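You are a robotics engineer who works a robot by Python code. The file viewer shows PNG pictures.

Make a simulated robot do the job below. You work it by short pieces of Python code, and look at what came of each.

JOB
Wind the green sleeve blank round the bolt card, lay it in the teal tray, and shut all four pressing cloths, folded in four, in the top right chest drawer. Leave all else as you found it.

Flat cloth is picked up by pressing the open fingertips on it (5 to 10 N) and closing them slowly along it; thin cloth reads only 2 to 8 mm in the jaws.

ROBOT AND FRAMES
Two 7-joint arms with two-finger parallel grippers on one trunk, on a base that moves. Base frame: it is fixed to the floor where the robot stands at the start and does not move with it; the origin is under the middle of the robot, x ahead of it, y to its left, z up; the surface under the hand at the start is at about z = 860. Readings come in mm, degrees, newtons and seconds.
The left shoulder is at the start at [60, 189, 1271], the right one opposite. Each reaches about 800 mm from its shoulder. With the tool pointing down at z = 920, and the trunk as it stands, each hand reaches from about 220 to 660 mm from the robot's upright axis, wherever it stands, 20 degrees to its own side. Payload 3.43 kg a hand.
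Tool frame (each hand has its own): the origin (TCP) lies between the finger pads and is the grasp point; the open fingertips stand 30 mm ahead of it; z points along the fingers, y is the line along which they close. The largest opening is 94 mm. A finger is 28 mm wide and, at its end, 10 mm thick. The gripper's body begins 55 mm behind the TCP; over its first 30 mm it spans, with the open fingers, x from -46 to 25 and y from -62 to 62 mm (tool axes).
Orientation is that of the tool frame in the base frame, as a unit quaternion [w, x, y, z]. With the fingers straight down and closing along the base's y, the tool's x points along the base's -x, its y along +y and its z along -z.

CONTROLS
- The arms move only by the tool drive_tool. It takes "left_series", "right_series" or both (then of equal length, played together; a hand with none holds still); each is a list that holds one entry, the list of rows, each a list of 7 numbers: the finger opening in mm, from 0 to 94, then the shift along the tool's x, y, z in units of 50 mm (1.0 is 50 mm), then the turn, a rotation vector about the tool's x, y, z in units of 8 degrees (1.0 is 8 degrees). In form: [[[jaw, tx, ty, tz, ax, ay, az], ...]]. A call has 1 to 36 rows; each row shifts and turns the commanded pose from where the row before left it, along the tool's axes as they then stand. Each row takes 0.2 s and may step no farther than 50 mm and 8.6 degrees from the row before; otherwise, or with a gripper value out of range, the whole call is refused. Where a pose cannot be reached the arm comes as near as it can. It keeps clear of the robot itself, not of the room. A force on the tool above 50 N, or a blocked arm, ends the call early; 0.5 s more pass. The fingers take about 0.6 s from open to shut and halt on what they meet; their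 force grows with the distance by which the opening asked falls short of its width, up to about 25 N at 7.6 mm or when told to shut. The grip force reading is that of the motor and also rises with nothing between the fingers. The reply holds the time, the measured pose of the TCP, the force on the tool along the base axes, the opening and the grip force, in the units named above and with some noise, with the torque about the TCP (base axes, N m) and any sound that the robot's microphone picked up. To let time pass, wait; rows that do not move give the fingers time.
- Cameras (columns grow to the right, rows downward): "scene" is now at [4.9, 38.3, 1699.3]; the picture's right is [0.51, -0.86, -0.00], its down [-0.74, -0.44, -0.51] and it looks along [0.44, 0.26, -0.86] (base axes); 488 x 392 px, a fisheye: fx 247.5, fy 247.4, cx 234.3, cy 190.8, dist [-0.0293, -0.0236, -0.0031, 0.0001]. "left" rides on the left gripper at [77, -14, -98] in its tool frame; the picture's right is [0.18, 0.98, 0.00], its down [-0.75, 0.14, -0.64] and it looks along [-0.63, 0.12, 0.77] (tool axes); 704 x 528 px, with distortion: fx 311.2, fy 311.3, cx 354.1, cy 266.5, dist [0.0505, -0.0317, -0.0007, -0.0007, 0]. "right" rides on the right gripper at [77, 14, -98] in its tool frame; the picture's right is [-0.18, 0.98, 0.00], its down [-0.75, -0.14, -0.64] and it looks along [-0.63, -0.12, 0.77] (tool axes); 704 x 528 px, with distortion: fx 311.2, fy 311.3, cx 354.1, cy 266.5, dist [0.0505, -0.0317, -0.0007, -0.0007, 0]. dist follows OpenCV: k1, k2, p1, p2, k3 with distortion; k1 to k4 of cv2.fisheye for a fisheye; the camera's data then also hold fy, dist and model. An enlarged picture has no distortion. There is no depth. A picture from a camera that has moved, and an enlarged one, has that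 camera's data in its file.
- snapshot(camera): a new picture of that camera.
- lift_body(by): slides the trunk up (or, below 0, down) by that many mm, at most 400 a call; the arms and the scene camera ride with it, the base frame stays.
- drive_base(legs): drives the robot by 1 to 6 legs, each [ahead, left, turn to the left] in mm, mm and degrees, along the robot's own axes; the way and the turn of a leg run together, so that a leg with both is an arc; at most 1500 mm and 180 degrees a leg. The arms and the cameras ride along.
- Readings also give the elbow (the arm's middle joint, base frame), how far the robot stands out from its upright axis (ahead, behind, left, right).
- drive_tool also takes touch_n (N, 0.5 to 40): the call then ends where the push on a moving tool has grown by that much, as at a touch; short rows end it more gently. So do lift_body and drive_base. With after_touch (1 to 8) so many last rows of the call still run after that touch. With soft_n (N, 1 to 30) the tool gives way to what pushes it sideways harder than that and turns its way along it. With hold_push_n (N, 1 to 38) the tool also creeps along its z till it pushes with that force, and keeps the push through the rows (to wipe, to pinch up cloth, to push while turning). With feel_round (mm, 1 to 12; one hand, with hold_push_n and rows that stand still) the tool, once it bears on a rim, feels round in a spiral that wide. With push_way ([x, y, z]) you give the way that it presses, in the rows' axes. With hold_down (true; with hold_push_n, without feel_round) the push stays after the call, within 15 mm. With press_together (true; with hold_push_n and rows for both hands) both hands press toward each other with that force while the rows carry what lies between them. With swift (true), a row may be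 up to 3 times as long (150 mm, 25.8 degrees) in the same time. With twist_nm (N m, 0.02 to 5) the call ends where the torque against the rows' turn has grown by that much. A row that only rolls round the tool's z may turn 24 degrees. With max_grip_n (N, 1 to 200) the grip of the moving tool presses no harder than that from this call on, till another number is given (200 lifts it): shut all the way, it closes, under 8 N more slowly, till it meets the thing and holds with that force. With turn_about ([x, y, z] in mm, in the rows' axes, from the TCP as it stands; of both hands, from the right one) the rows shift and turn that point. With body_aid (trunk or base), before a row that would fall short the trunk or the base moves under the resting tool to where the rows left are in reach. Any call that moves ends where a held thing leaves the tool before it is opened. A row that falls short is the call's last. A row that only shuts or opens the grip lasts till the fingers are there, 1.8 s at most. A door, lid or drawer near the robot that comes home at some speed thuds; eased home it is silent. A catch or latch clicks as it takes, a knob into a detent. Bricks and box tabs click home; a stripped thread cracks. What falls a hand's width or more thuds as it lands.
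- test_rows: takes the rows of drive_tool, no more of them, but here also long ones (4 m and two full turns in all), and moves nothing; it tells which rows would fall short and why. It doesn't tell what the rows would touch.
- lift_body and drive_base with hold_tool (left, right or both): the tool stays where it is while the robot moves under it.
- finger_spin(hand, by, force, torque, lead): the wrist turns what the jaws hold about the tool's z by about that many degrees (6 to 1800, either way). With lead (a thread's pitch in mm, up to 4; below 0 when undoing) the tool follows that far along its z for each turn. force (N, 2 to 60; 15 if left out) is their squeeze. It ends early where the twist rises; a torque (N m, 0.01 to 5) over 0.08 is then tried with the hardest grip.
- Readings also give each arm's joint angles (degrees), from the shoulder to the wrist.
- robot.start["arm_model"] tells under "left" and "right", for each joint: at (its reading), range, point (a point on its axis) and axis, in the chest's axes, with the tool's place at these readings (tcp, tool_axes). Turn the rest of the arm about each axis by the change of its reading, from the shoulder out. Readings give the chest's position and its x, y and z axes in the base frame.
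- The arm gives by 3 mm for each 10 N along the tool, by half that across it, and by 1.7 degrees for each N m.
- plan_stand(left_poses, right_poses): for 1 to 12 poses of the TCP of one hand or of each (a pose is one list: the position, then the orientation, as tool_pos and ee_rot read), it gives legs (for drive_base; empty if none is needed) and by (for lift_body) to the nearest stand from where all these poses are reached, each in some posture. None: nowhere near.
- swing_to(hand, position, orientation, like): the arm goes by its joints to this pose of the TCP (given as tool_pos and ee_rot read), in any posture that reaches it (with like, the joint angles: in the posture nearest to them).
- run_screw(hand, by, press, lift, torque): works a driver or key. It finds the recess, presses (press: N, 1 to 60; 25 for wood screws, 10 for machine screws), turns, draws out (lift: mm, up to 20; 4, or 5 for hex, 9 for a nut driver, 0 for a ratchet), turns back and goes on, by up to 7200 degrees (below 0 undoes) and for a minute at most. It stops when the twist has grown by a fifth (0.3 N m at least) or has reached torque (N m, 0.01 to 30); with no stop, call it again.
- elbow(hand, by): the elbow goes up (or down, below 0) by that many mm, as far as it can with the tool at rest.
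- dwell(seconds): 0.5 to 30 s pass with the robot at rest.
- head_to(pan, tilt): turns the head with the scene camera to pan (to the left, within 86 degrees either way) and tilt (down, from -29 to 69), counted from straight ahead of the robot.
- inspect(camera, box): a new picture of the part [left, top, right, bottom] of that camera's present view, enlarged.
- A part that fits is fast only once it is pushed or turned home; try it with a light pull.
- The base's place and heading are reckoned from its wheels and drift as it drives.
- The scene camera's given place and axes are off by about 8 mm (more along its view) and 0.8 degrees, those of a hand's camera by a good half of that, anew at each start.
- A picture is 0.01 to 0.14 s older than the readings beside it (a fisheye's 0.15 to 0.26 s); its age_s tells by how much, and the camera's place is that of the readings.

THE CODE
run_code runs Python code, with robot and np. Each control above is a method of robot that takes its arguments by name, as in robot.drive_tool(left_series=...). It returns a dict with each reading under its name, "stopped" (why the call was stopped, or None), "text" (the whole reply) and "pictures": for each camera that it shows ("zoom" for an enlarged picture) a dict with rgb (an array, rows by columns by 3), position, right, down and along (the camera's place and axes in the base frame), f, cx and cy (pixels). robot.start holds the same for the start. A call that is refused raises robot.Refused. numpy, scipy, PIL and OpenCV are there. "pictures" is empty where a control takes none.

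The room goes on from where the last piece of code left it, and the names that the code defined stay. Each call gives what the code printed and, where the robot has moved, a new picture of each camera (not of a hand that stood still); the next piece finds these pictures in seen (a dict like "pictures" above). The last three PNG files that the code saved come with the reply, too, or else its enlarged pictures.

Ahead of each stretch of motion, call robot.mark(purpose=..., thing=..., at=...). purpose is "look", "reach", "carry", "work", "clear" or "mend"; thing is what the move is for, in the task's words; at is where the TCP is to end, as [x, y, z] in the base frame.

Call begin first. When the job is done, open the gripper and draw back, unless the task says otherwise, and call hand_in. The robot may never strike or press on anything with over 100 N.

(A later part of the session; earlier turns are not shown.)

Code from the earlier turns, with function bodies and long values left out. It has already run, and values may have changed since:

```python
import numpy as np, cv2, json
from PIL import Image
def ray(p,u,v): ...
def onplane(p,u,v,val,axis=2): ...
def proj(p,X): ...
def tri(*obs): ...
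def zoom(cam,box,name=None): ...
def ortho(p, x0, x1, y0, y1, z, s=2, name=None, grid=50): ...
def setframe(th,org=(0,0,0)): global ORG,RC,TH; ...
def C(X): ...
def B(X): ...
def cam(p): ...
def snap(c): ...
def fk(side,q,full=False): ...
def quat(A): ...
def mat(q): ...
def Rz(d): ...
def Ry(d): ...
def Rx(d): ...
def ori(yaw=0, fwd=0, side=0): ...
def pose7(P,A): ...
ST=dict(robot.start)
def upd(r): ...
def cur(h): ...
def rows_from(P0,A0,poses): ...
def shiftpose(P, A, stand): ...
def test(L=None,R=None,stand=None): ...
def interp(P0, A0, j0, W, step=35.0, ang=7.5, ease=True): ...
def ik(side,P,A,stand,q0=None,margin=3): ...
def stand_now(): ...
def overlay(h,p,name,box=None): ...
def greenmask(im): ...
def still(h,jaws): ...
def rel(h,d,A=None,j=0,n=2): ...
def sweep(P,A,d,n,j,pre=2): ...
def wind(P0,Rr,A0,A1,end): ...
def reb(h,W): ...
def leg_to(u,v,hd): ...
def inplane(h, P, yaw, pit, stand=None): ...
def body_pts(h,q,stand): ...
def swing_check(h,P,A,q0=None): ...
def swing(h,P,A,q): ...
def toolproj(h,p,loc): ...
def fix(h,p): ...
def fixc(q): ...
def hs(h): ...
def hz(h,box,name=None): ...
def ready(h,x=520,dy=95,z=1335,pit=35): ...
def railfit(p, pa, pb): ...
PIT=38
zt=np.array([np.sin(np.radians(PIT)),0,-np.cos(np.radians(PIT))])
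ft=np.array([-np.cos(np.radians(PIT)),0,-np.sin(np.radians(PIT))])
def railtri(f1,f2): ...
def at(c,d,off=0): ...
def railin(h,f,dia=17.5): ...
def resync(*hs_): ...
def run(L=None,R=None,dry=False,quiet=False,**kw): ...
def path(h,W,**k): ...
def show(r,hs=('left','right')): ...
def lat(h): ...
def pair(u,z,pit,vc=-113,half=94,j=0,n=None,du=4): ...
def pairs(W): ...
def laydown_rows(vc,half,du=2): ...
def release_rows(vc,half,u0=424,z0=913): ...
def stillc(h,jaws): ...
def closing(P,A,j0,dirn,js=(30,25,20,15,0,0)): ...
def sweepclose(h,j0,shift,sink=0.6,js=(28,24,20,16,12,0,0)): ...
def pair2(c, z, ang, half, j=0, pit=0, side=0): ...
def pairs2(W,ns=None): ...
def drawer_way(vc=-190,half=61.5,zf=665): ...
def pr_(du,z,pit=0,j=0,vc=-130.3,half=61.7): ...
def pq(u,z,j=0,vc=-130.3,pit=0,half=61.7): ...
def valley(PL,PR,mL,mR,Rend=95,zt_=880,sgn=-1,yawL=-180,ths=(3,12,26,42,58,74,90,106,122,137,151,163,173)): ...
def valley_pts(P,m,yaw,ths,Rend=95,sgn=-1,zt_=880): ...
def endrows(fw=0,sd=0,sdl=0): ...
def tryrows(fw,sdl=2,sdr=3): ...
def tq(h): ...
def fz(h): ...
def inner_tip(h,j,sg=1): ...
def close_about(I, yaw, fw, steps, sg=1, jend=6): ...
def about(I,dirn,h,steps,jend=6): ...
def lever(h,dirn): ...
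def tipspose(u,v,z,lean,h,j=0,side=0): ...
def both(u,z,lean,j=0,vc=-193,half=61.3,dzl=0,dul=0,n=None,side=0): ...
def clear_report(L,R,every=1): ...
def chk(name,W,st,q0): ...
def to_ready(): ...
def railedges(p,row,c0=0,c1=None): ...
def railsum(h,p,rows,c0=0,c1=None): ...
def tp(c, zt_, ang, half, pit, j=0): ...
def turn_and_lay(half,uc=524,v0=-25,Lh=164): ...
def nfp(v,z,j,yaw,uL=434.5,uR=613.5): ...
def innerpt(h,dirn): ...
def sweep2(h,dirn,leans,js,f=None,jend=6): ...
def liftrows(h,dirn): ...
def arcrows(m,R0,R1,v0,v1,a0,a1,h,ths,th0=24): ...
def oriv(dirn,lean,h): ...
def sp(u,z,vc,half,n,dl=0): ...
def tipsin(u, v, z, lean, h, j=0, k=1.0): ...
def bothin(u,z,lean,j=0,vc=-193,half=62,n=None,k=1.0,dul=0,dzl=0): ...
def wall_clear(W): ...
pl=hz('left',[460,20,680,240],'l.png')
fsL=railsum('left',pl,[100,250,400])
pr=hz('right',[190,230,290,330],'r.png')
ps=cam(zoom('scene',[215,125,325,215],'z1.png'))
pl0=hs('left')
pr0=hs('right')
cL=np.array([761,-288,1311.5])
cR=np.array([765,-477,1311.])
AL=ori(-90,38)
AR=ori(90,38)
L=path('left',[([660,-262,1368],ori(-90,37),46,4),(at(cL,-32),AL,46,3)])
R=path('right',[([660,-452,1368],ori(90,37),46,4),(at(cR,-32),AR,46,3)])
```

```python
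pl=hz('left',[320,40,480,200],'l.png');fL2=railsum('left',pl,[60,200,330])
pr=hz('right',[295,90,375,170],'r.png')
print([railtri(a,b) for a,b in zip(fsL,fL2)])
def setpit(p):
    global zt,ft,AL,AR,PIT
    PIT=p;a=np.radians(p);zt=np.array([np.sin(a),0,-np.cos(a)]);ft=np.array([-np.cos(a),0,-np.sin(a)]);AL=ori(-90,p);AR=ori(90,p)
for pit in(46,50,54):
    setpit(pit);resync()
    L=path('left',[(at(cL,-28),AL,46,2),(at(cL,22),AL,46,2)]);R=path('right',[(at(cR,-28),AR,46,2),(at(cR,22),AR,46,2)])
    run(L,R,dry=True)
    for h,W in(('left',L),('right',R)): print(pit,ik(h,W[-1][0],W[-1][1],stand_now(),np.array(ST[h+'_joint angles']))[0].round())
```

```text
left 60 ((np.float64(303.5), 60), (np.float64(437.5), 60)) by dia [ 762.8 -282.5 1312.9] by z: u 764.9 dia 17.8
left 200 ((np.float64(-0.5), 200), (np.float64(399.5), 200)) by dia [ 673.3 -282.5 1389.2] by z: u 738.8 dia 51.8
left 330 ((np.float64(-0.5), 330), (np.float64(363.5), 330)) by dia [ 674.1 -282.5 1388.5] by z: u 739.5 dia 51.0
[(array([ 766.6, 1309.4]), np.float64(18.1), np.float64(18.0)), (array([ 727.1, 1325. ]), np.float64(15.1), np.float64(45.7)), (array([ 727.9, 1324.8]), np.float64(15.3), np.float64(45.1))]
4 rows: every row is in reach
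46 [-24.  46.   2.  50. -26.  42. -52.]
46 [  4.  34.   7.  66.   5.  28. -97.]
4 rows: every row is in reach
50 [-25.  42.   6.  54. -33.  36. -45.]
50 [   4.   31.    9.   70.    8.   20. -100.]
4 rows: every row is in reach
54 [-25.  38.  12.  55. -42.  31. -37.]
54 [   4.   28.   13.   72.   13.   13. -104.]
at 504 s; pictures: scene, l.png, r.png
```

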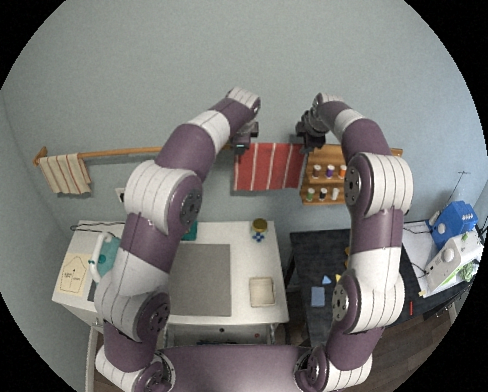

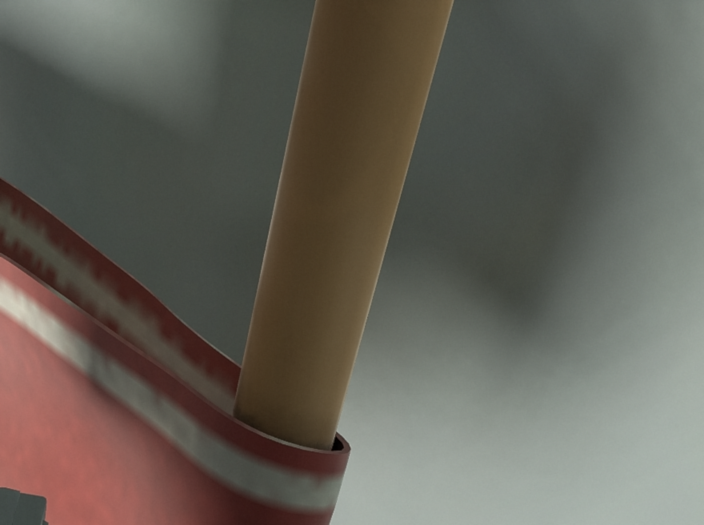

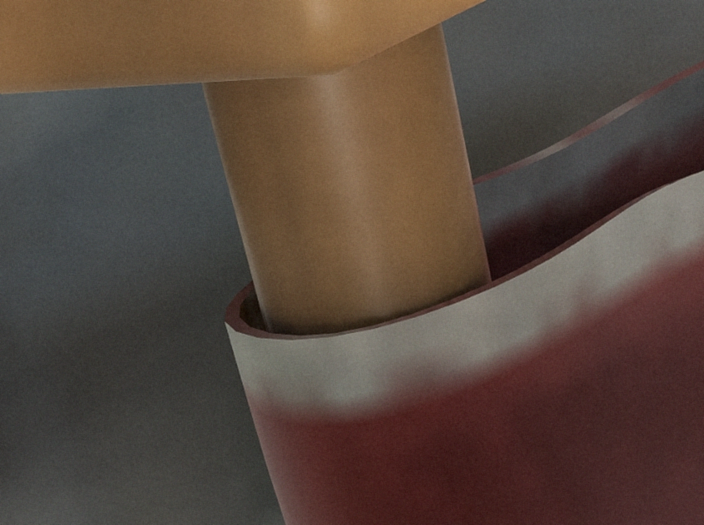

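```python
for h,p_,pairs_ in(('right',pr,[((218,130),(464,130)),((235,200),(477,200))]),('left',pl,[((304,60),(438,60)),((276,200),(400,200)),((251,330),(364,330))])):
    for e in pairs_:
        f=railfit(p_,*e);o,a_,hh=f;uz=o[0]+(1311-o[1])/np.tan(a_)
        print(h,railin(h,f)[0],'by z',round(uz,1),round(2*np.sin(hh)*abs((1311-o[1])/np.sin(a_)),1),'dir',np.degrees(a_).round(1))
print('edges',onplane(pr,370,332,761,0).round(1),onplane(pl,290,446,757,0).round(1))
print('right hems',onplane(hs('right'),491,60,755,0).round(),onplane(hs('right'),443,75,775,0).round())
print('left hems',onplane(hs('left'),239,70,752,0).round(),onplane(hs('left'),286,91,772,0).round())
```

```text
right [ 772.3 -476.8 1310.7] by z 771.9 17.5 dir -46.2
right [ 771.8 -476.8 1311.1] by z 771.9 17.5 dir -46.2
left [ 762.9 -282.5 1313. ] by z 765.0 17.8 dir -43.3
left [ 763.3 -282.5 1312.8] by z 765.2 17.8 dir -43.3
left [ 765.6 -282.5 1310.9] by z 765.6 17.5 dir -43.2
edges [ 761.  -504.6 1323.8] [ 757.  -272.  1321.5]
right hems [ 755. -499. 1151.] [ 775. -499. 1189.]
left hems [ 752. -264. 1153.] [ 772. -267. 1191.]
at 504 s; pictures: none, as the robot has not moved
```

```python
setpit(47);cL=np.array([765,-293,1311.3]);cR=np.array([771.9,-480,1311.]);resync()
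robot.mark(purpose='reach',thing='red pressing cloth',at=list(B(at(cL,20))))
L=path('left',[(at(cL,-24),AL,46,2),(at(cL,20),AL,46,3)]);R=path('right',[(at(cR,-24),AR,46,2),(at(cR,20),AR,46,3)])
t=run(L,R,dry=True)
if 'every row' in t:
    r=run(L,R,touch_n=6) if False else run(L,R)
    F0={h:fz(h) for h in('left','right')}
    print(cur('left')[0]-at(cL,20),cur('right')[0]-at(cR,20))
    if max(np.linalg.norm(F0[h]) for h in F0)<5:
        r=run([(at(cL,20),AL,0)],[(at(cR,20),AR,0)],max_grip_n=4)
        print([lat(h) for h in('left','right')])
```

```text
5 rows: every row is in reach
t 505.9 stopped: None
left P [ 757.5 -292.6 1317.4] z [ 0.73  0.   -0.68] w 45.0 gf 0.0 F [ 0.7  0.3 -0.1] q [-25  45   3  51 -28  40 -50]
right P [ 763.3 -480.2 1317.9] z [ 0.73  0.   -0.68] w 45.0 gf 0.1 F [-1.5 -2.9 -0.1] q [  4  33   7  68   6  26 -98]
[-0.16595132  0.40881009 -0.7199836 ] [-1.24505481 -0.20115011  0.0800164 ]
t 508.4 stopped: None
left P [ 756.9 -292.9 1317.1] z [ 0.73  0.   -0.68] w 21.0 gf 5.8 F [-1.6  0.5  0. ] q [-25  45   3  52 -29  40 -50]
right P [ 763.3 -480.1 1317.5] z [ 0.73  0.   -0.68] w 21.0 gf 5.4 F [-4.  -3.  -0.2] q [  4  33   7  67   6  26 -98]
[(1.5037218965696457, -1.7591722290242227), (1.7592407725060917, -1.7399268392712208)]
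at 508 s; pictures: scene, right, left
```

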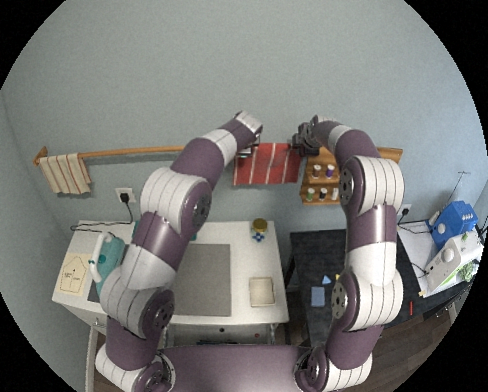

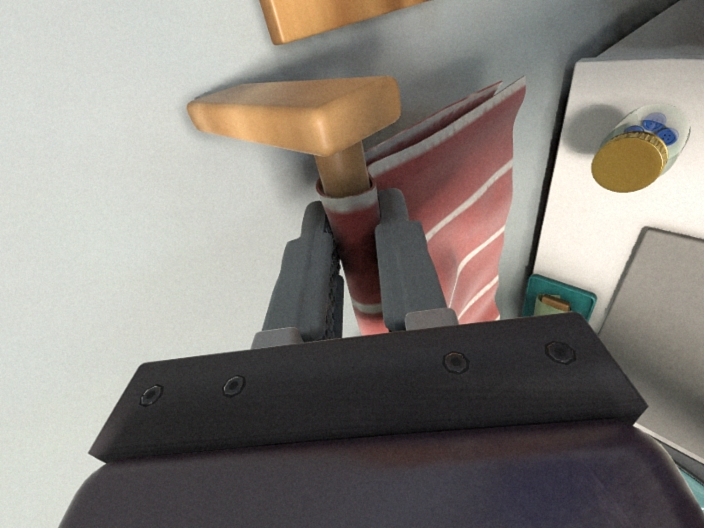

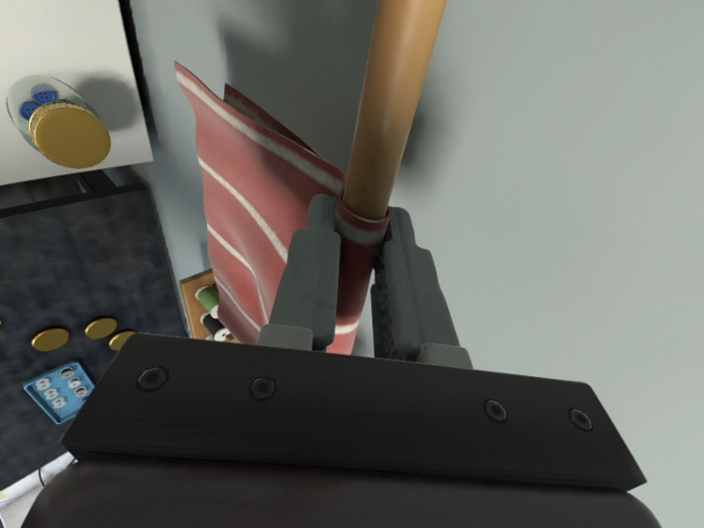

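```python
b0=(hs('left'),hs('right'))
robot.mark(purpose='work',thing='red pressing cloth (even the hems)',at=list(B(at(cL,8))))
oL,oR=0.5,0.6
W=lambda c,A,o:[(at(c,20,o-4.4),A,28),(at(c,16,o-4.4),A,28),(at(c,12,o-4.4),A,28),(at(c,8.5,o-4.4),A,28)]
r=run(W(cL,AL,oL),W(cR,AR,oR));print([lat(h) for h in('left','right')])
a0=(hs('left'),hs('right'))
im=np.vstack([np.hstack([cv2.resize(x[0]['rgb'][30:260,150:450],None,fx=2,fy=2),cv2.resize(x[1]['rgb'][30:260,280:580],None,fx=2,fy=2)]) for x in(b0,a0)]);Image.fromarray(im).save('cmp.png')
```

```text
t 509.7 stopped: None
left P [ 751.8 -293.8 1327.5] z [ 0.73  0.01 -0.68] w 28.8 gf 2.1 F [-1.4 -0.3 -3.8] q [-25  44   2  52 -28  42 -50]
right P [ 757.9 -480.6 1327.7] z [ 0.73  0.   -0.68] w 29.0 gf 2.1 F [-4.1 -2.4 -4.4] q [  4  31   7  68   6  27 -98]
[(4.115284741405557, 1.0121303973412747), (4.879268071921193, 1.0726260900996378)]
at 511 s; pictures: scene, right, left, cmp.png
```

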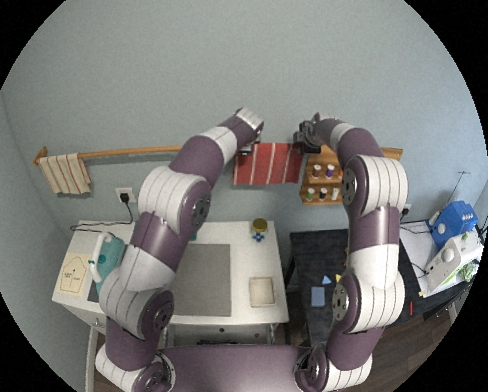

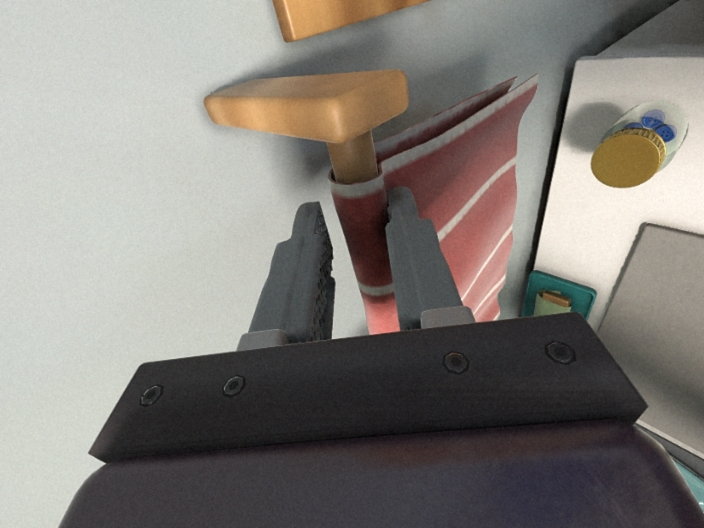

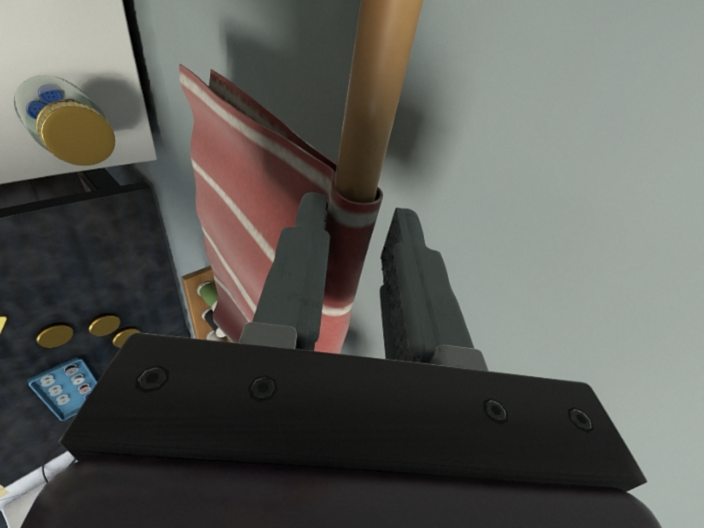

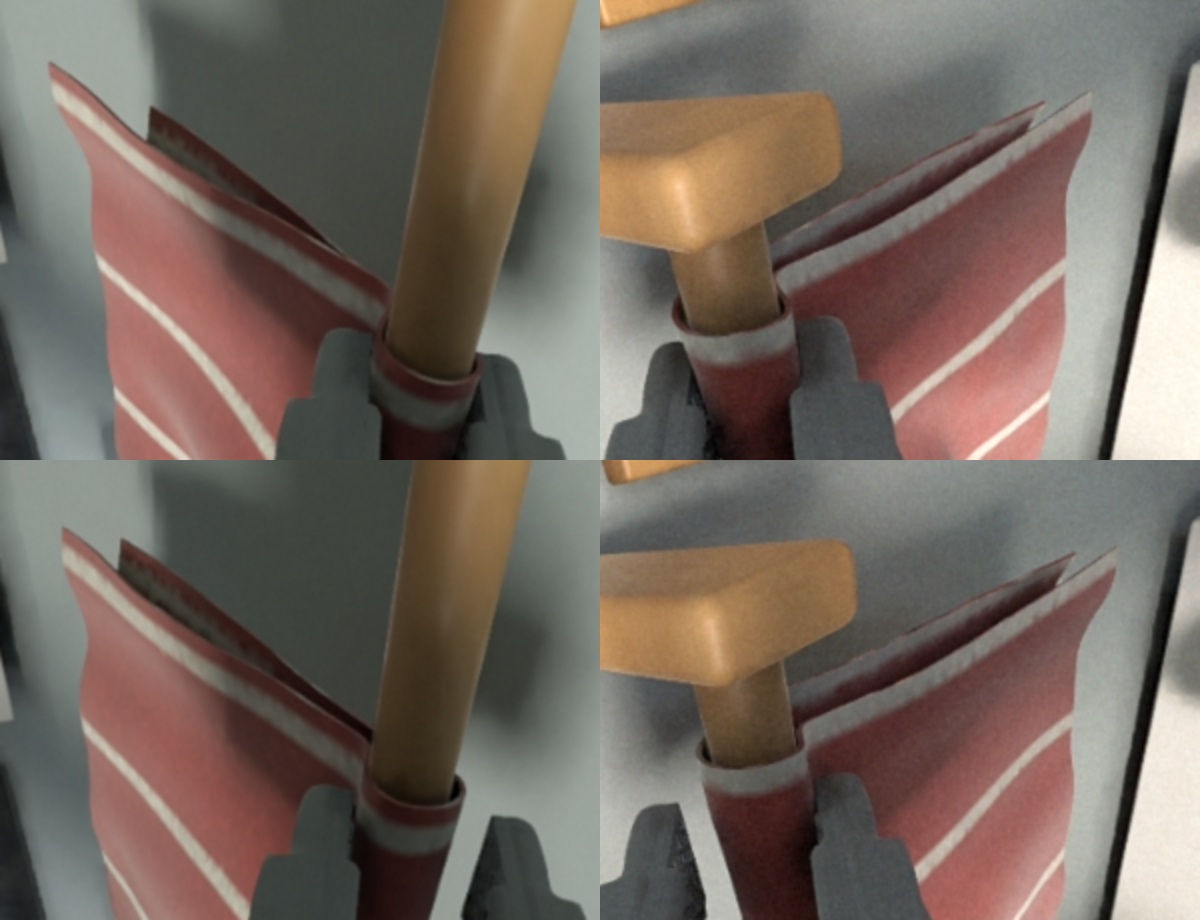

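```python
for nm,P_,px in(('before L',b0[0],((175,62),(225,83))),('after L',a0[0],((181,64),(211,69))),('before R',b0[1],((526,77),(502,81))),('after R',a0[1],((538,74),(517,77)))):
    print(nm,[onplane(P_,*x,(-265 if 'L' in nm else -499),1).round().tolist() for x in px])
ps=cam(zoom('scene',[222,130,322,200],'z1.png'))
```

```text
before L [[773.0, -265.0, 1143.0], [781.0, -265.0, 1185.0]]
after L [[770.0, -265.0, 1154.0], [784.0, -265.0, 1163.0]]
before R [[779.0, -499.0, 1154.0], [790.0, -499.0, 1162.0]]
after R [[770.0, -499.0, 1156.0], [780.0, -499.0, 1162.0]]
at 511 s; pictures: z1.png
```

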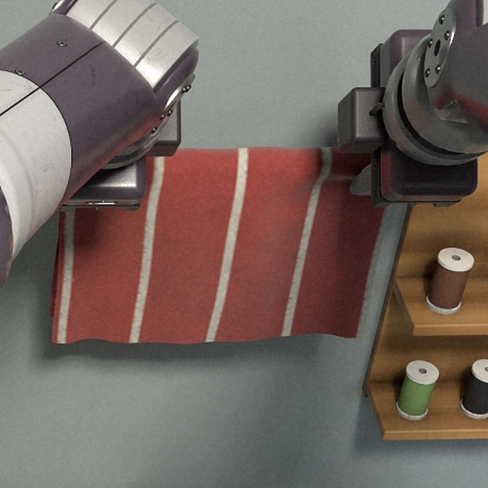

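```python
robot.mark(purpose='reach',thing='red pressing cloth',at=list(B(at(cL,8.5))))
r=run([(at(cL,8.5,oL-2.2),AL,25),(at(cL,8.5,oL),AL,21),(at(cL,8.5,oL),AL,0)],[(at(cR,8.5,oR-2.2),AR,25),(at(cR,8.5,oR),AR,21),(at(cR,8.5,oR),AR,0)],max_grip_n=16);print([lat(h) for h in('left','right')])
```

```text
t 512.0 stopped: None
left P [ 748.7 -293.7 1325.2] z [ 0.73  0.   -0.68] w 20.5 gf 14.9 F [-1.1 -0.1  0. ] q [-25  43   3  53 -29  40 -49]
right P [ 754.7 -480.4 1325.1] z [ 0.73  0.   -0.68] w 20.5 gf 15.2 F [-3.  -3.6 -0.4] q [  4  31   7  69   6  26 -98]
[(1.1601830336801453, -1.3907719017840627), (1.2142455769231109, -0.8622352072863254)]
at 512 s; pictures: scene, right, left
```

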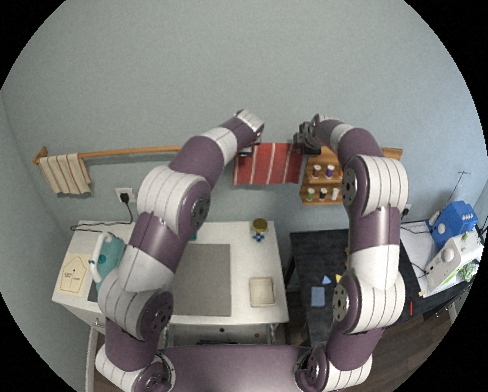

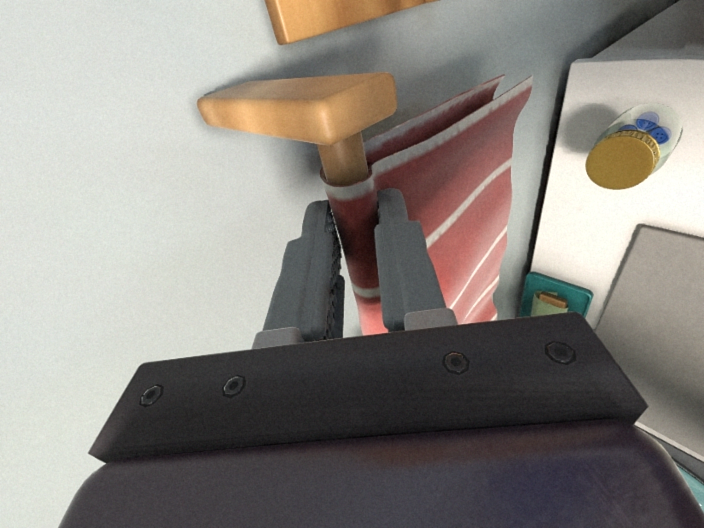

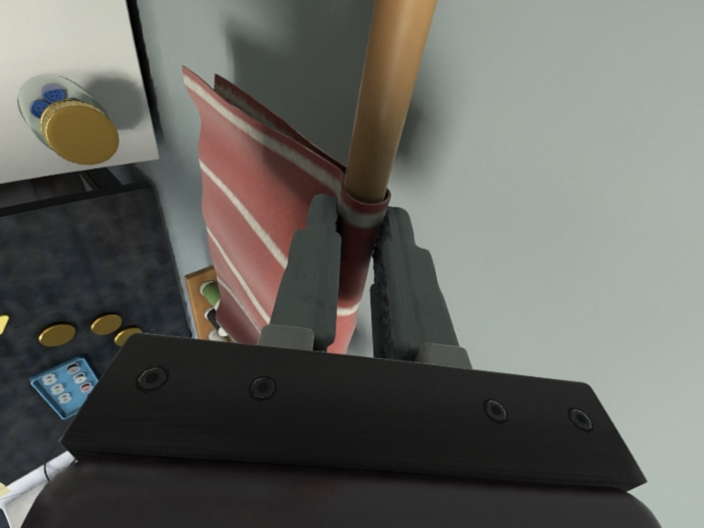

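```python
robot.mark(purpose='work',thing='red pressing cloth (pinch it off the rail)',at=list(B(at(cL,-14))))
oL+=0.35;oR+=0.35
ds=(7,5,3,2,2)
r=run([(at(cL,d,oL),AL,0) for d in ds],[(at(cR,d,oR),AR,0) for d in ds],max_grip_n=16);print([lat(h) for h in('left','right')])
hz('left',[280,130,440,290],'l.png');hz('right',[280,130,440,290],'r.png')
```

```text
t 513.9 stopped: None
left P [ 737.9 -294.1 1331.4] z [ 0.73  0.01 -0.68] w 2.5 gf 15.5 F [-10.3  -0.7   2.5] q [-26  41   4  55 -29  41 -49]
right P [ 746.  -479.9 1334.4] z [ 0.74  0.   -0.67] w 3.8 gf 11.8 F [-8.7 -3.8  6.4] q [  4  29   7  70   6  26 -98]
[(5.556723884546855, -9.771182706697878), (0.1085768387558742, -9.647249111172757)]
at 515 s; pictures: scene, right, left, l.png, r.png
```

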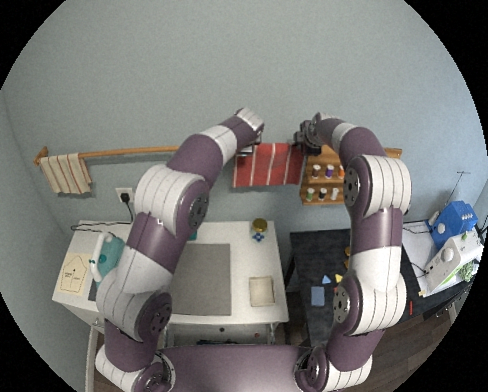

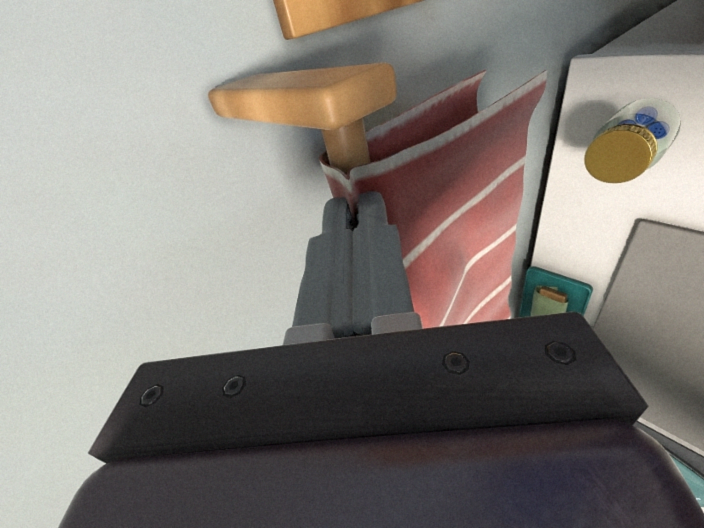

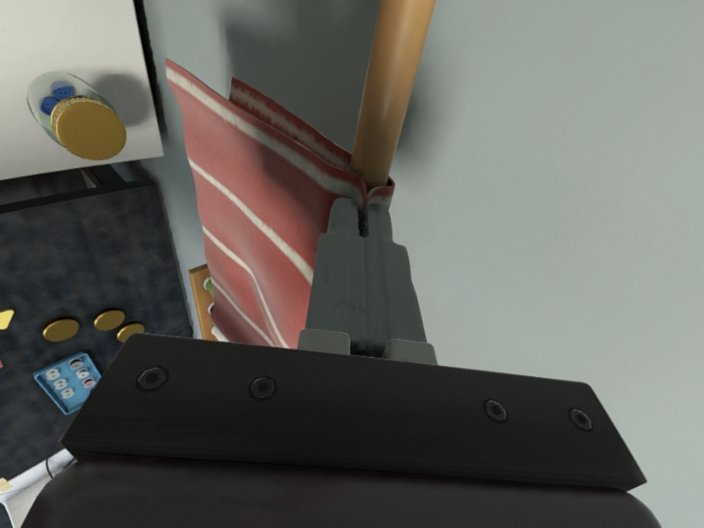

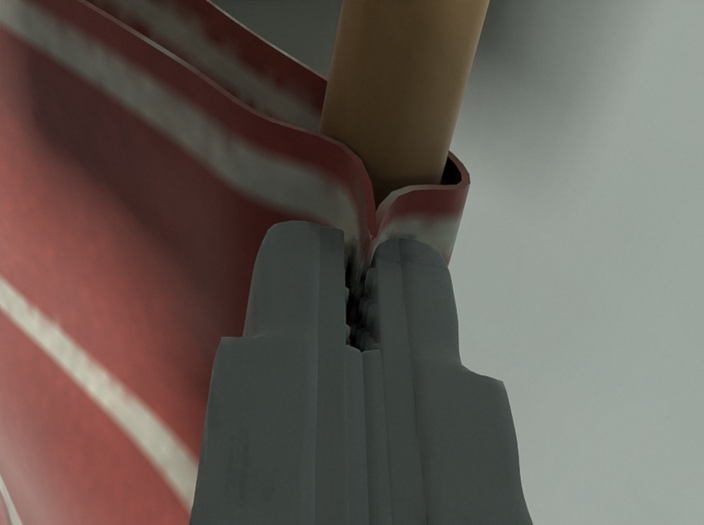

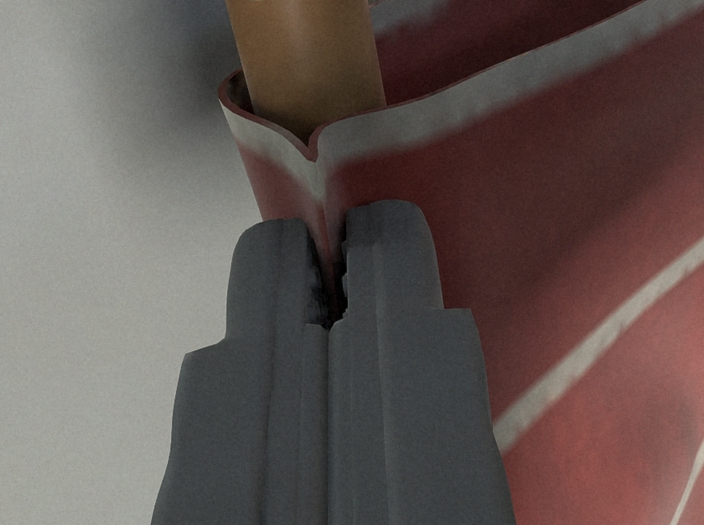

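```python
half=93.3
robot.mark(purpose='carry',thing='red pressing cloth',at=list(B([524,-215,912])))
Lw=[(at(cL,d,oL+1),AL,0,1) for d in(-5,-10,-16)];Rw=[(at(cR,d,oR),AR,0,1) for d in(-5,-10,-16)]
W=[pair(700,1385,47,-386,half,0,2,du=6),pair(650,1415,48,-380,half,0,2,du=5),pair(612,1422,48,-360,half,0,2),pair(588,1398,43,-305,half,0,3)]
L=path('left',Lw+[w[0] for w in W]);R=path('right',Rw+[w[1] for w in W])
t=run(L,R,dry=True)
if 'every row' in t: r=run(L,R,max_grip_n=200)
```

```text
12 rows: every row is in reach
t 517.9 stopped: None
left P [ 587.3 -212.2 1397.1] z [ 0.68  0.   -0.73] w 2.5 gf 15.8 F [ 0.8 -0.2 -0.2] q [-24   3  10  91 -26  39 -51]
right P [ 591.1 -398.2 1398. ] z [ 0.68 -0.   -0.73] w 2.5 gf 25.7 F [-1.8 -2.8 -0.6] q [ -9  -1  10  96 -12  33 -73]
at 518 s; pictures: scene, right, left
```

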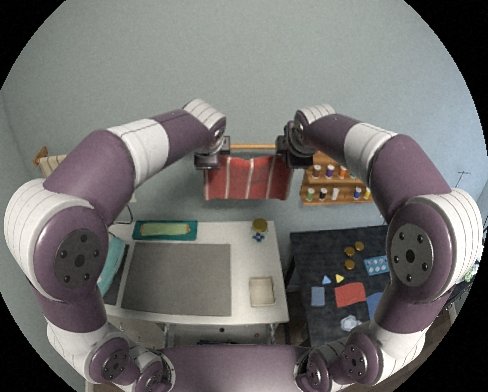

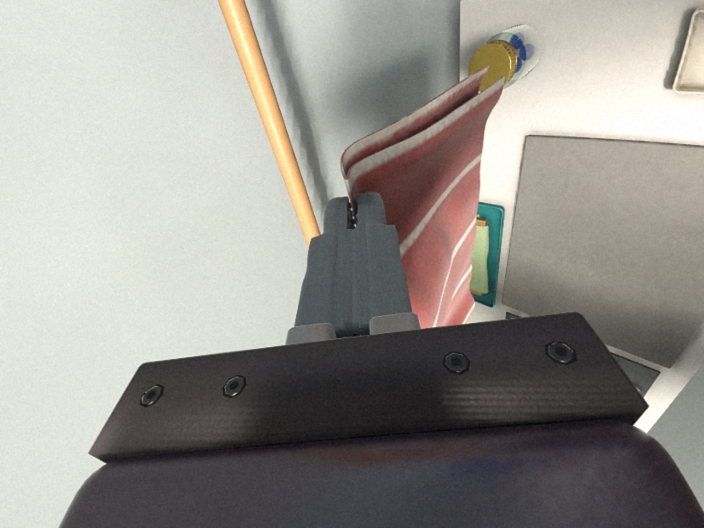

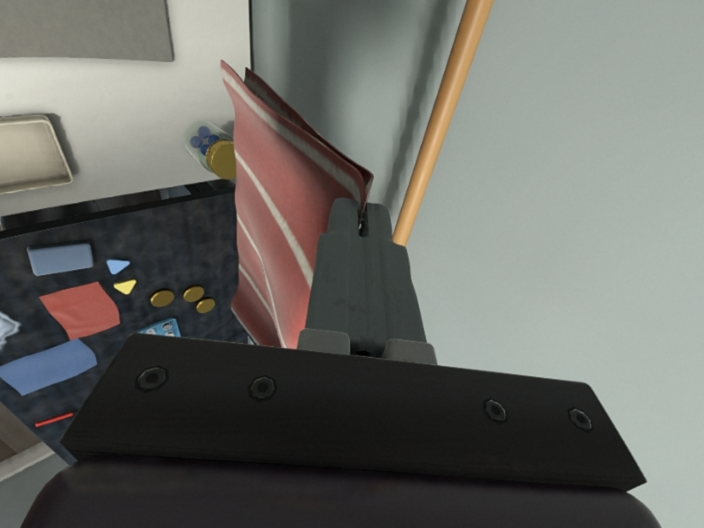

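```python
r=upd(robot.drive_base(legs=[leg_to(68,-112,0)]));resync();show(r);print(stand_now())
ps=cam(zoom('scene',[190,130,310,230],'z1.png'))
pm=cam(zoom('scene',[150,210,330,350],'z2.png'))
_=ortho(pm,330,800,-420,300,877,1.5,'o.png')
```

```text
t 522.7 stopped: None
left P [ 587.7  -64.  1397.1] z [ 0.68  0.   -0.73] w 2.5 gf 16.0 F [ 0.7  0.1 -0.2] q [-24   3  10  91 -26  39 -51]
right P [ 591.6 -250.3 1398.4] z [ 0.68 -0.   -0.73] w 2.5 gf 24.7 F [-1.8 -2.5 -0.8] q [ -9  -1  10  96 -12  33 -73]
(np.float64(67.2), np.float64(-110.5), np.float64(0.4), 1272.0)
at 523 s; pictures: scene, right, left, z1.png, z2.png, o.png
```

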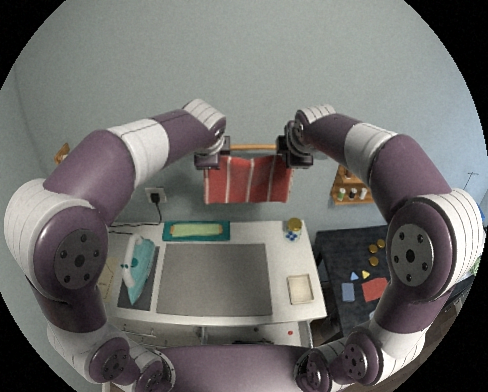

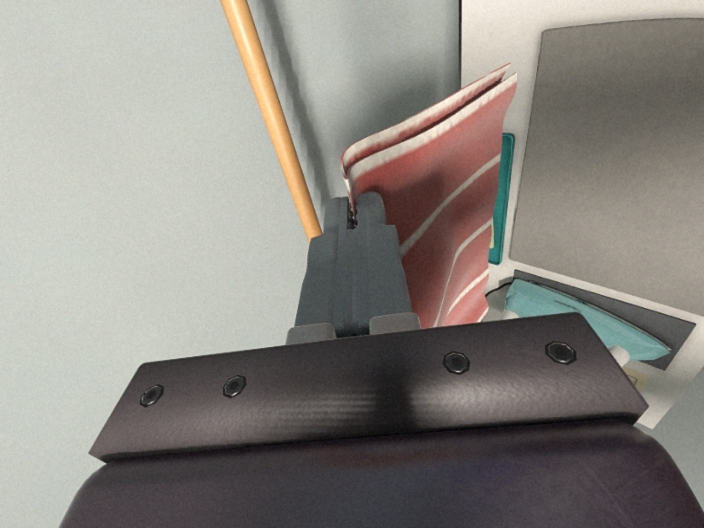

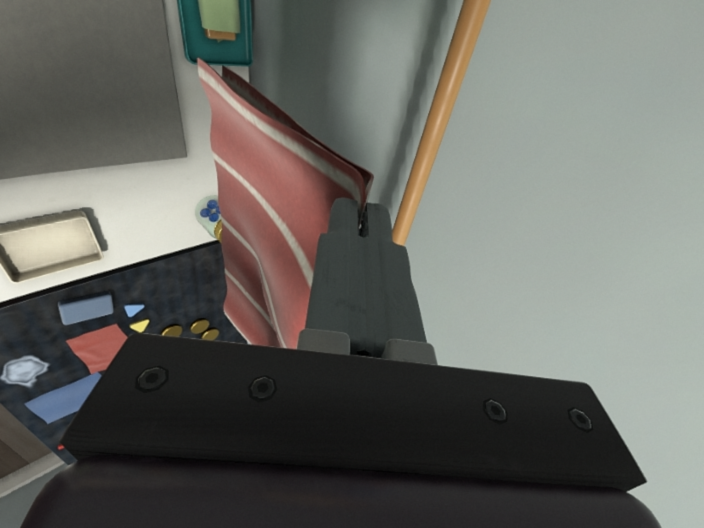

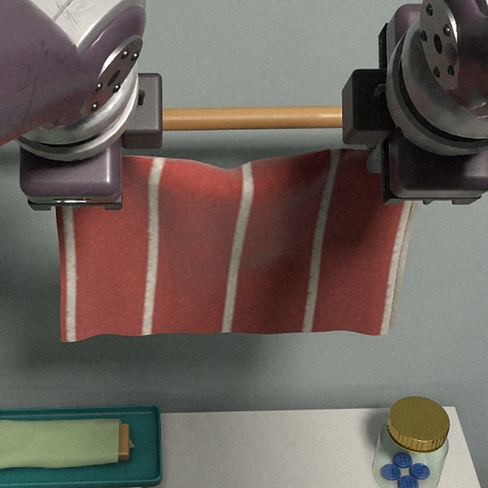

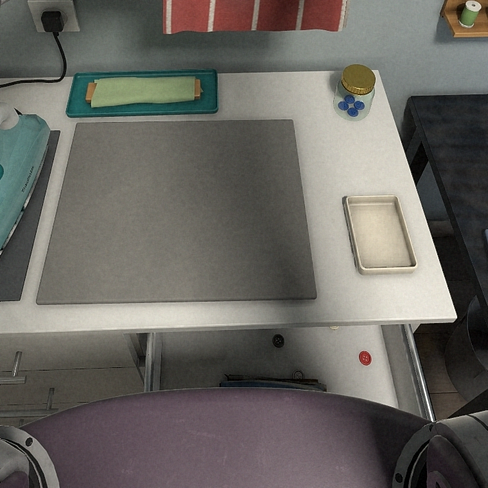

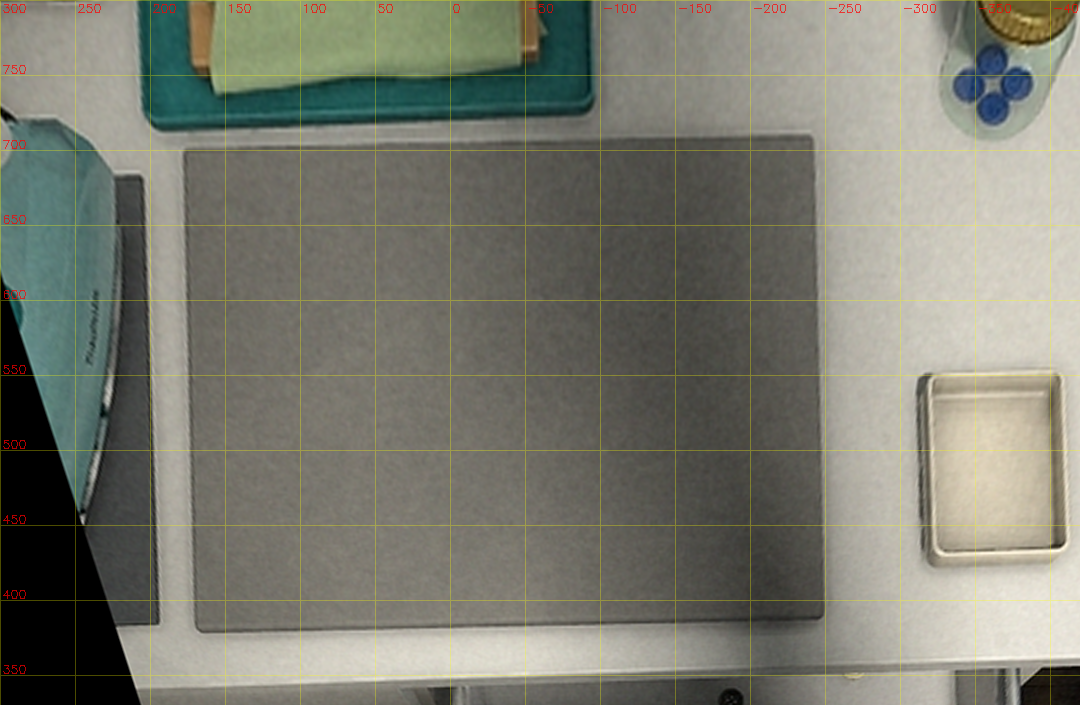

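```python
for u_ in(605,615,625): print(u_,onplane(ps,62,341,u_,0).round(),onplane(ps,230,332,u_,0).round(),onplane(ps,388,334,u_,0).round())
pl0=hs('left');pr0=hs('right')
print(tri([(ps,62,341),(pl0,198,59)]) if False else '')
L,R=turn_and_lay(half-1,Lh=160);run(L,R,dry=True)
```

```text
605 [ 605.  -27. 1217.] [ 605. -152. 1227.] [ 605. -269. 1225.]
615 [ 615.  -25. 1207.] [ 615. -153. 1217.] [ 615. -272. 1216.]
625 [ 625.  -24. 1197.] [ 625. -154. 1207.] [ 625. -275. 1206.]

29 rows: every row is in reach
at 523 s; pictures: scene
```

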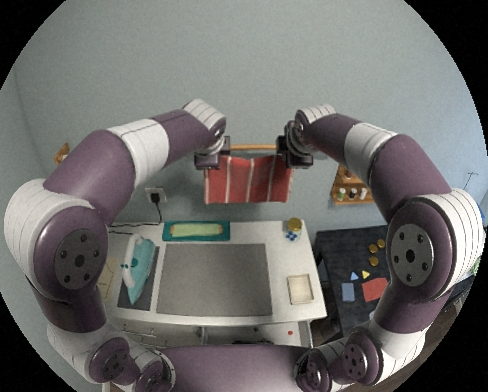

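```python
print(tri((ps,62,341),(pl0,198,59)),tri((ps,388,334),(pr0,517,72)))
robot.mark(purpose='carry',thing='red pressing cloth (lay it doubled on the mat)',at=list(B([524,-207,914])))
L,R=turn_and_lay(half-1,Lh=161);r=run(L,R)
```

```text
(array([ 602.8,  -30.6, 1222.5]), [3.5, 3.5]) (array([ 606.6, -270.2, 1223.1]), [0.8, 0.8])
t 529.6 stopped: None
left P [ 430.7 -209.4  914.3] z [-0. -0. -1.] w 2.5 gf 15.7 F [0.1 0.1 0.3] q [-43  50  33  76   0  21  39]
right P [ 616.6 -208.6  914.4] z [-0.  0. -1.] w 2.5 gf 25.1 F [-0.2  1.   1.4] q [ -11   66   17   60    0   36 -166]
at 530 s; pictures: scene, right, left
```

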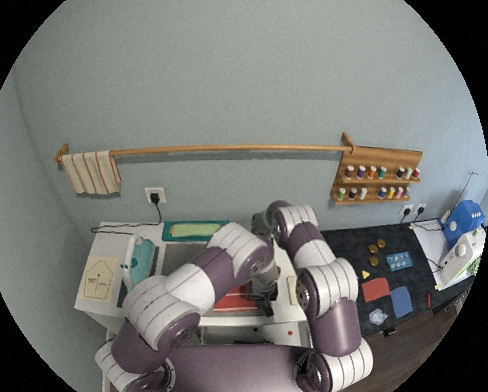

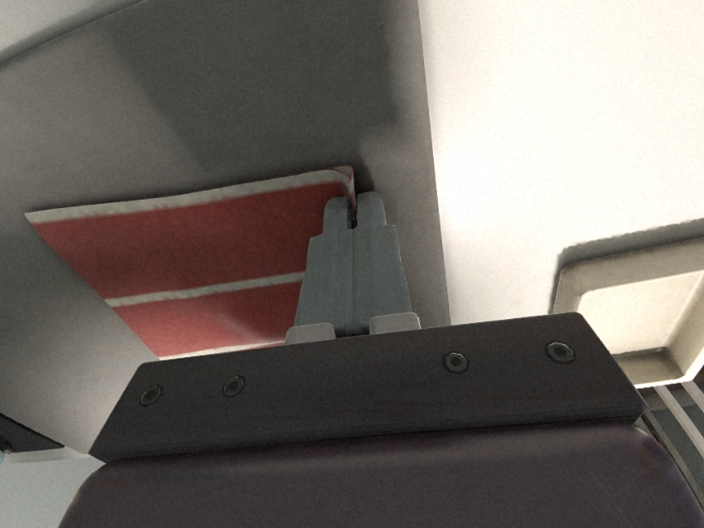

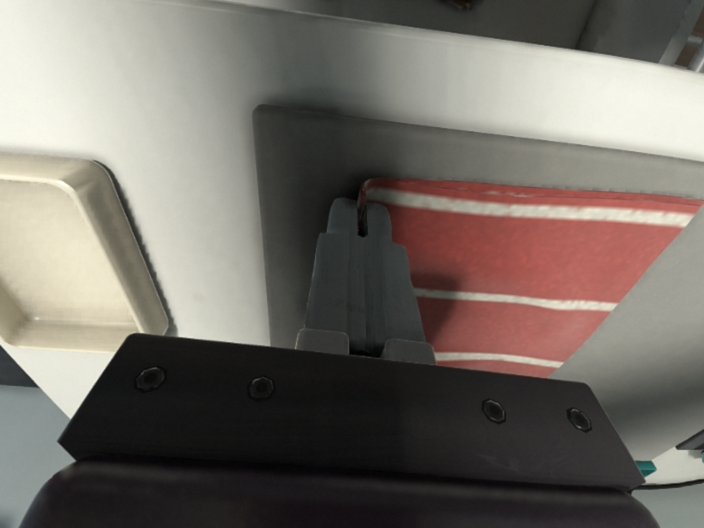

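```python
robot.mark(purpose='clear',thing='red pressing cloth',at=list(B([598,-132,965])))
kw=dict(uL=431,uR=616)
W=[nfp(-211,913,16,174,**kw),nfp(-221,912,20,172,**kw),nfp(-232,912.5,24,170,**kw),nfp(-236,935,28,168,**kw),pair2((530,-215),965,155,84,32),pair2((565,-160),975,120,70,36),pair2((598,-132),965,90,62,36)]
L,R=pairs2(W,[2,1,1,1,2,5,5])
t=run(L,R,dry=True)
if 'every row' in t:
    r=run(L,R)
    pl0=hs('left');pr0=hs('right')
    a=ortho(pl0,380,700,-260,0,880,2);b=ortho(pr0,380,700,-260,0,880,2);Image.fromarray(np.hstack([a,b])).save('o.png')
```

```text
17 rows: every row is in reach
t 533.5 stopped: None
left P [598.4 -68.8 965.7] z [ 0. -0. -1.] w 35.5 gf 0.1 F [ 0.2 -0.   0.3] q [-17  56  22  64   0  38 -74]
right P [ 597.4 -194.8  964.7] z [ 0.  0. -1.] w 34.5 gf 0.1 F [-0.5  0.4 -0.8] q [-13  55  20  69   0  36 -77]
at 534 s; pictures: scene, right, left, o.png
```

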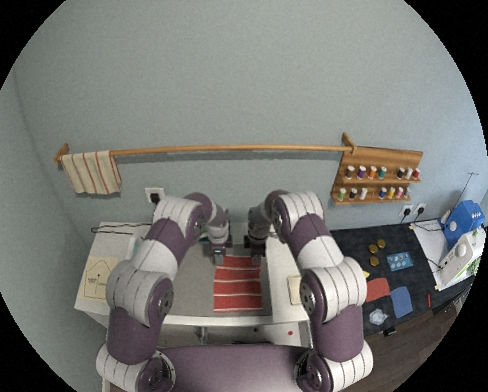

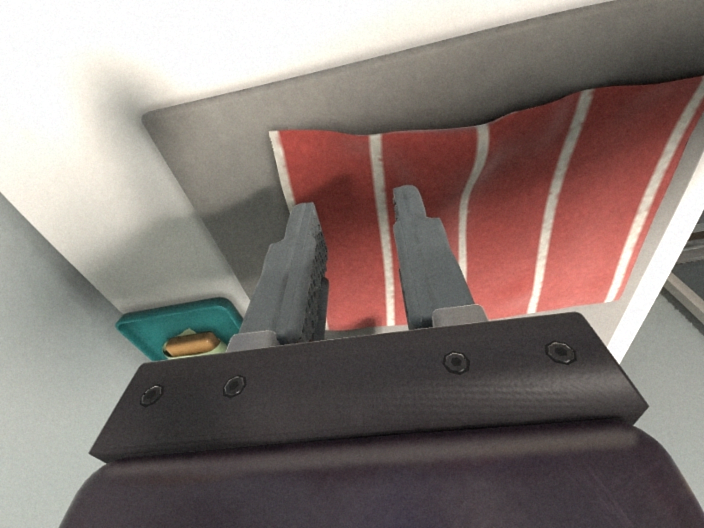

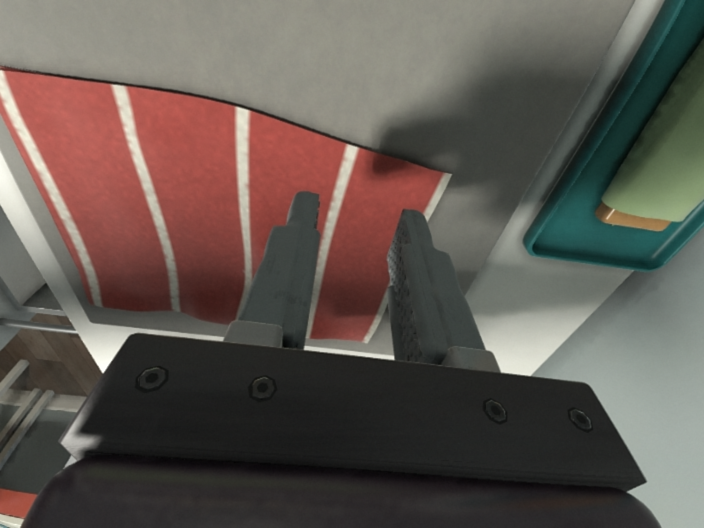

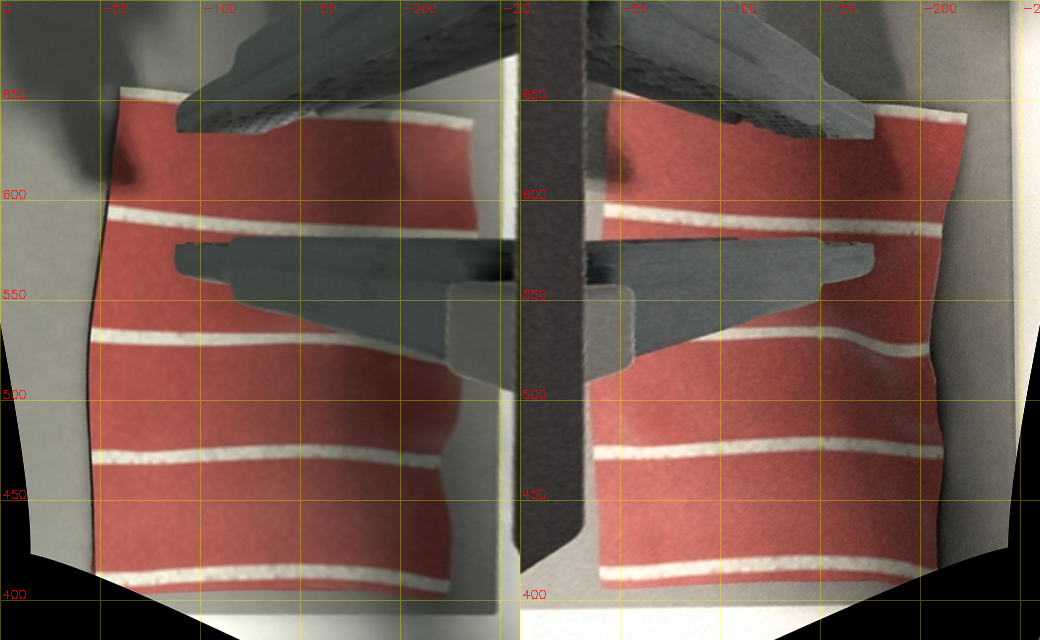

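```python
zl=hz('left',[340,110,480,250],'l.png');zr=hz('right',[240,100,400,230],'r.png')
zs=cam(zoom('scene',[200,240,280,320],'z1.png'))
```

```text
at 534 s; pictures: l.png, r.png, z1.png
```

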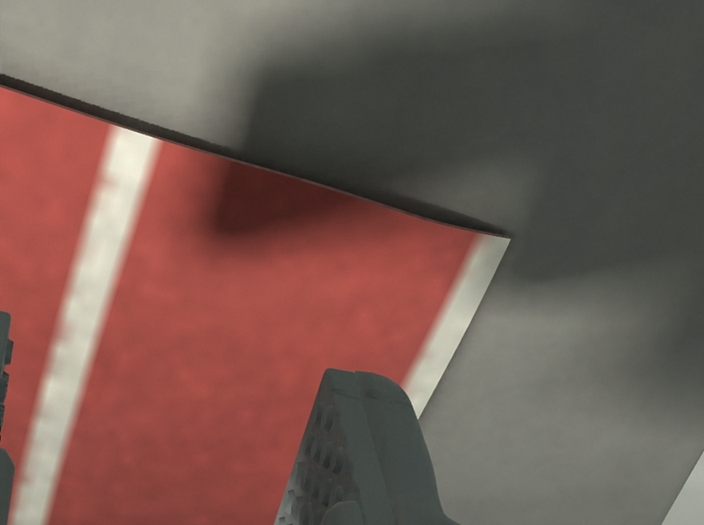

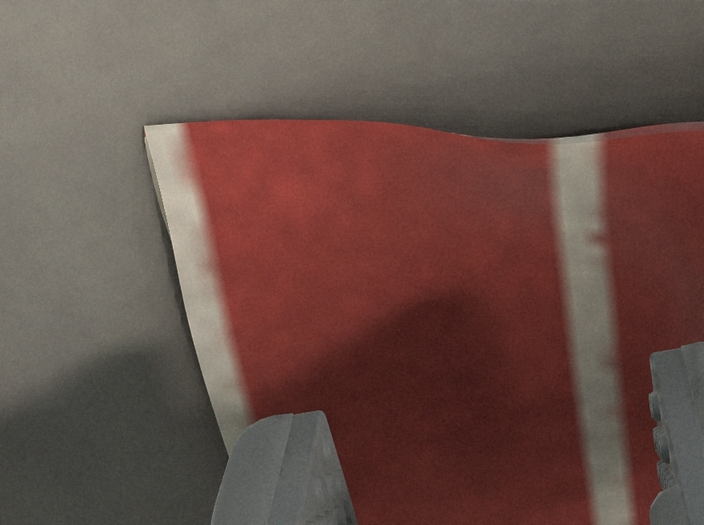

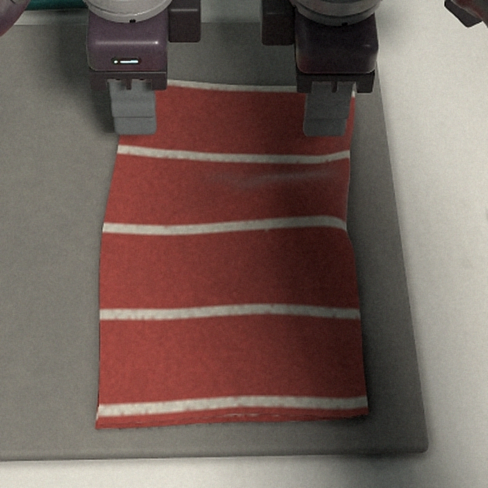

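```python
for n in('js','jsL','jsR','dn','dL','dR','IL','IR','I'):
    if n in globals(): print(n,globals()[n])
print('L edge',[onplane(zl,*x,881).round(1).tolist() for x in((511,238),(465,330),(418,420))])
print('R edge',[onplane(zr,*x,881).round(1).tolist() for x in((145,126),(170,238),(200,370),(228,455))], 'crest',onplane(zr,500,140,883).round(1))
print('L sees right end',onplane(pl0,367,343,881).round(1))
print('near',[onplane(zs,*x,880).round(1).tolist() for x in((95,429),(97,420),(368,415),(240,422),(240,413))])
```

```text
dn [ 0.9961947  -0.08715574  0.        ]
IL [625.5 -93.  879. ]
IR [ 438. -197.  880.]
I [ 576.40452303 -129.52249989  878.46167139]
L edge [[656.8, -59.6, 881.0], [655.2, -76.6, 881.0], [653.1, -95.2, 881.0]]
R edge [[642.7, -223.4, 881.0], [644.8, -207.9, 881.0], [647.4, -187.1, 881.0], [648.0, -171.7, 881.0]] crest [ 594.9 -213.   883. ]
L sees right end [ 640.1 -235.2  881. ]
near [[398.3, -41.3, 880.0], [403.6, -42.2, 880.0], [407.1, -213.3, 880.0], [402.7, -132.3, 880.0], [408.0, -132.4, 880.0]]
at 534 s; pictures: none, as the robot has not moved
```

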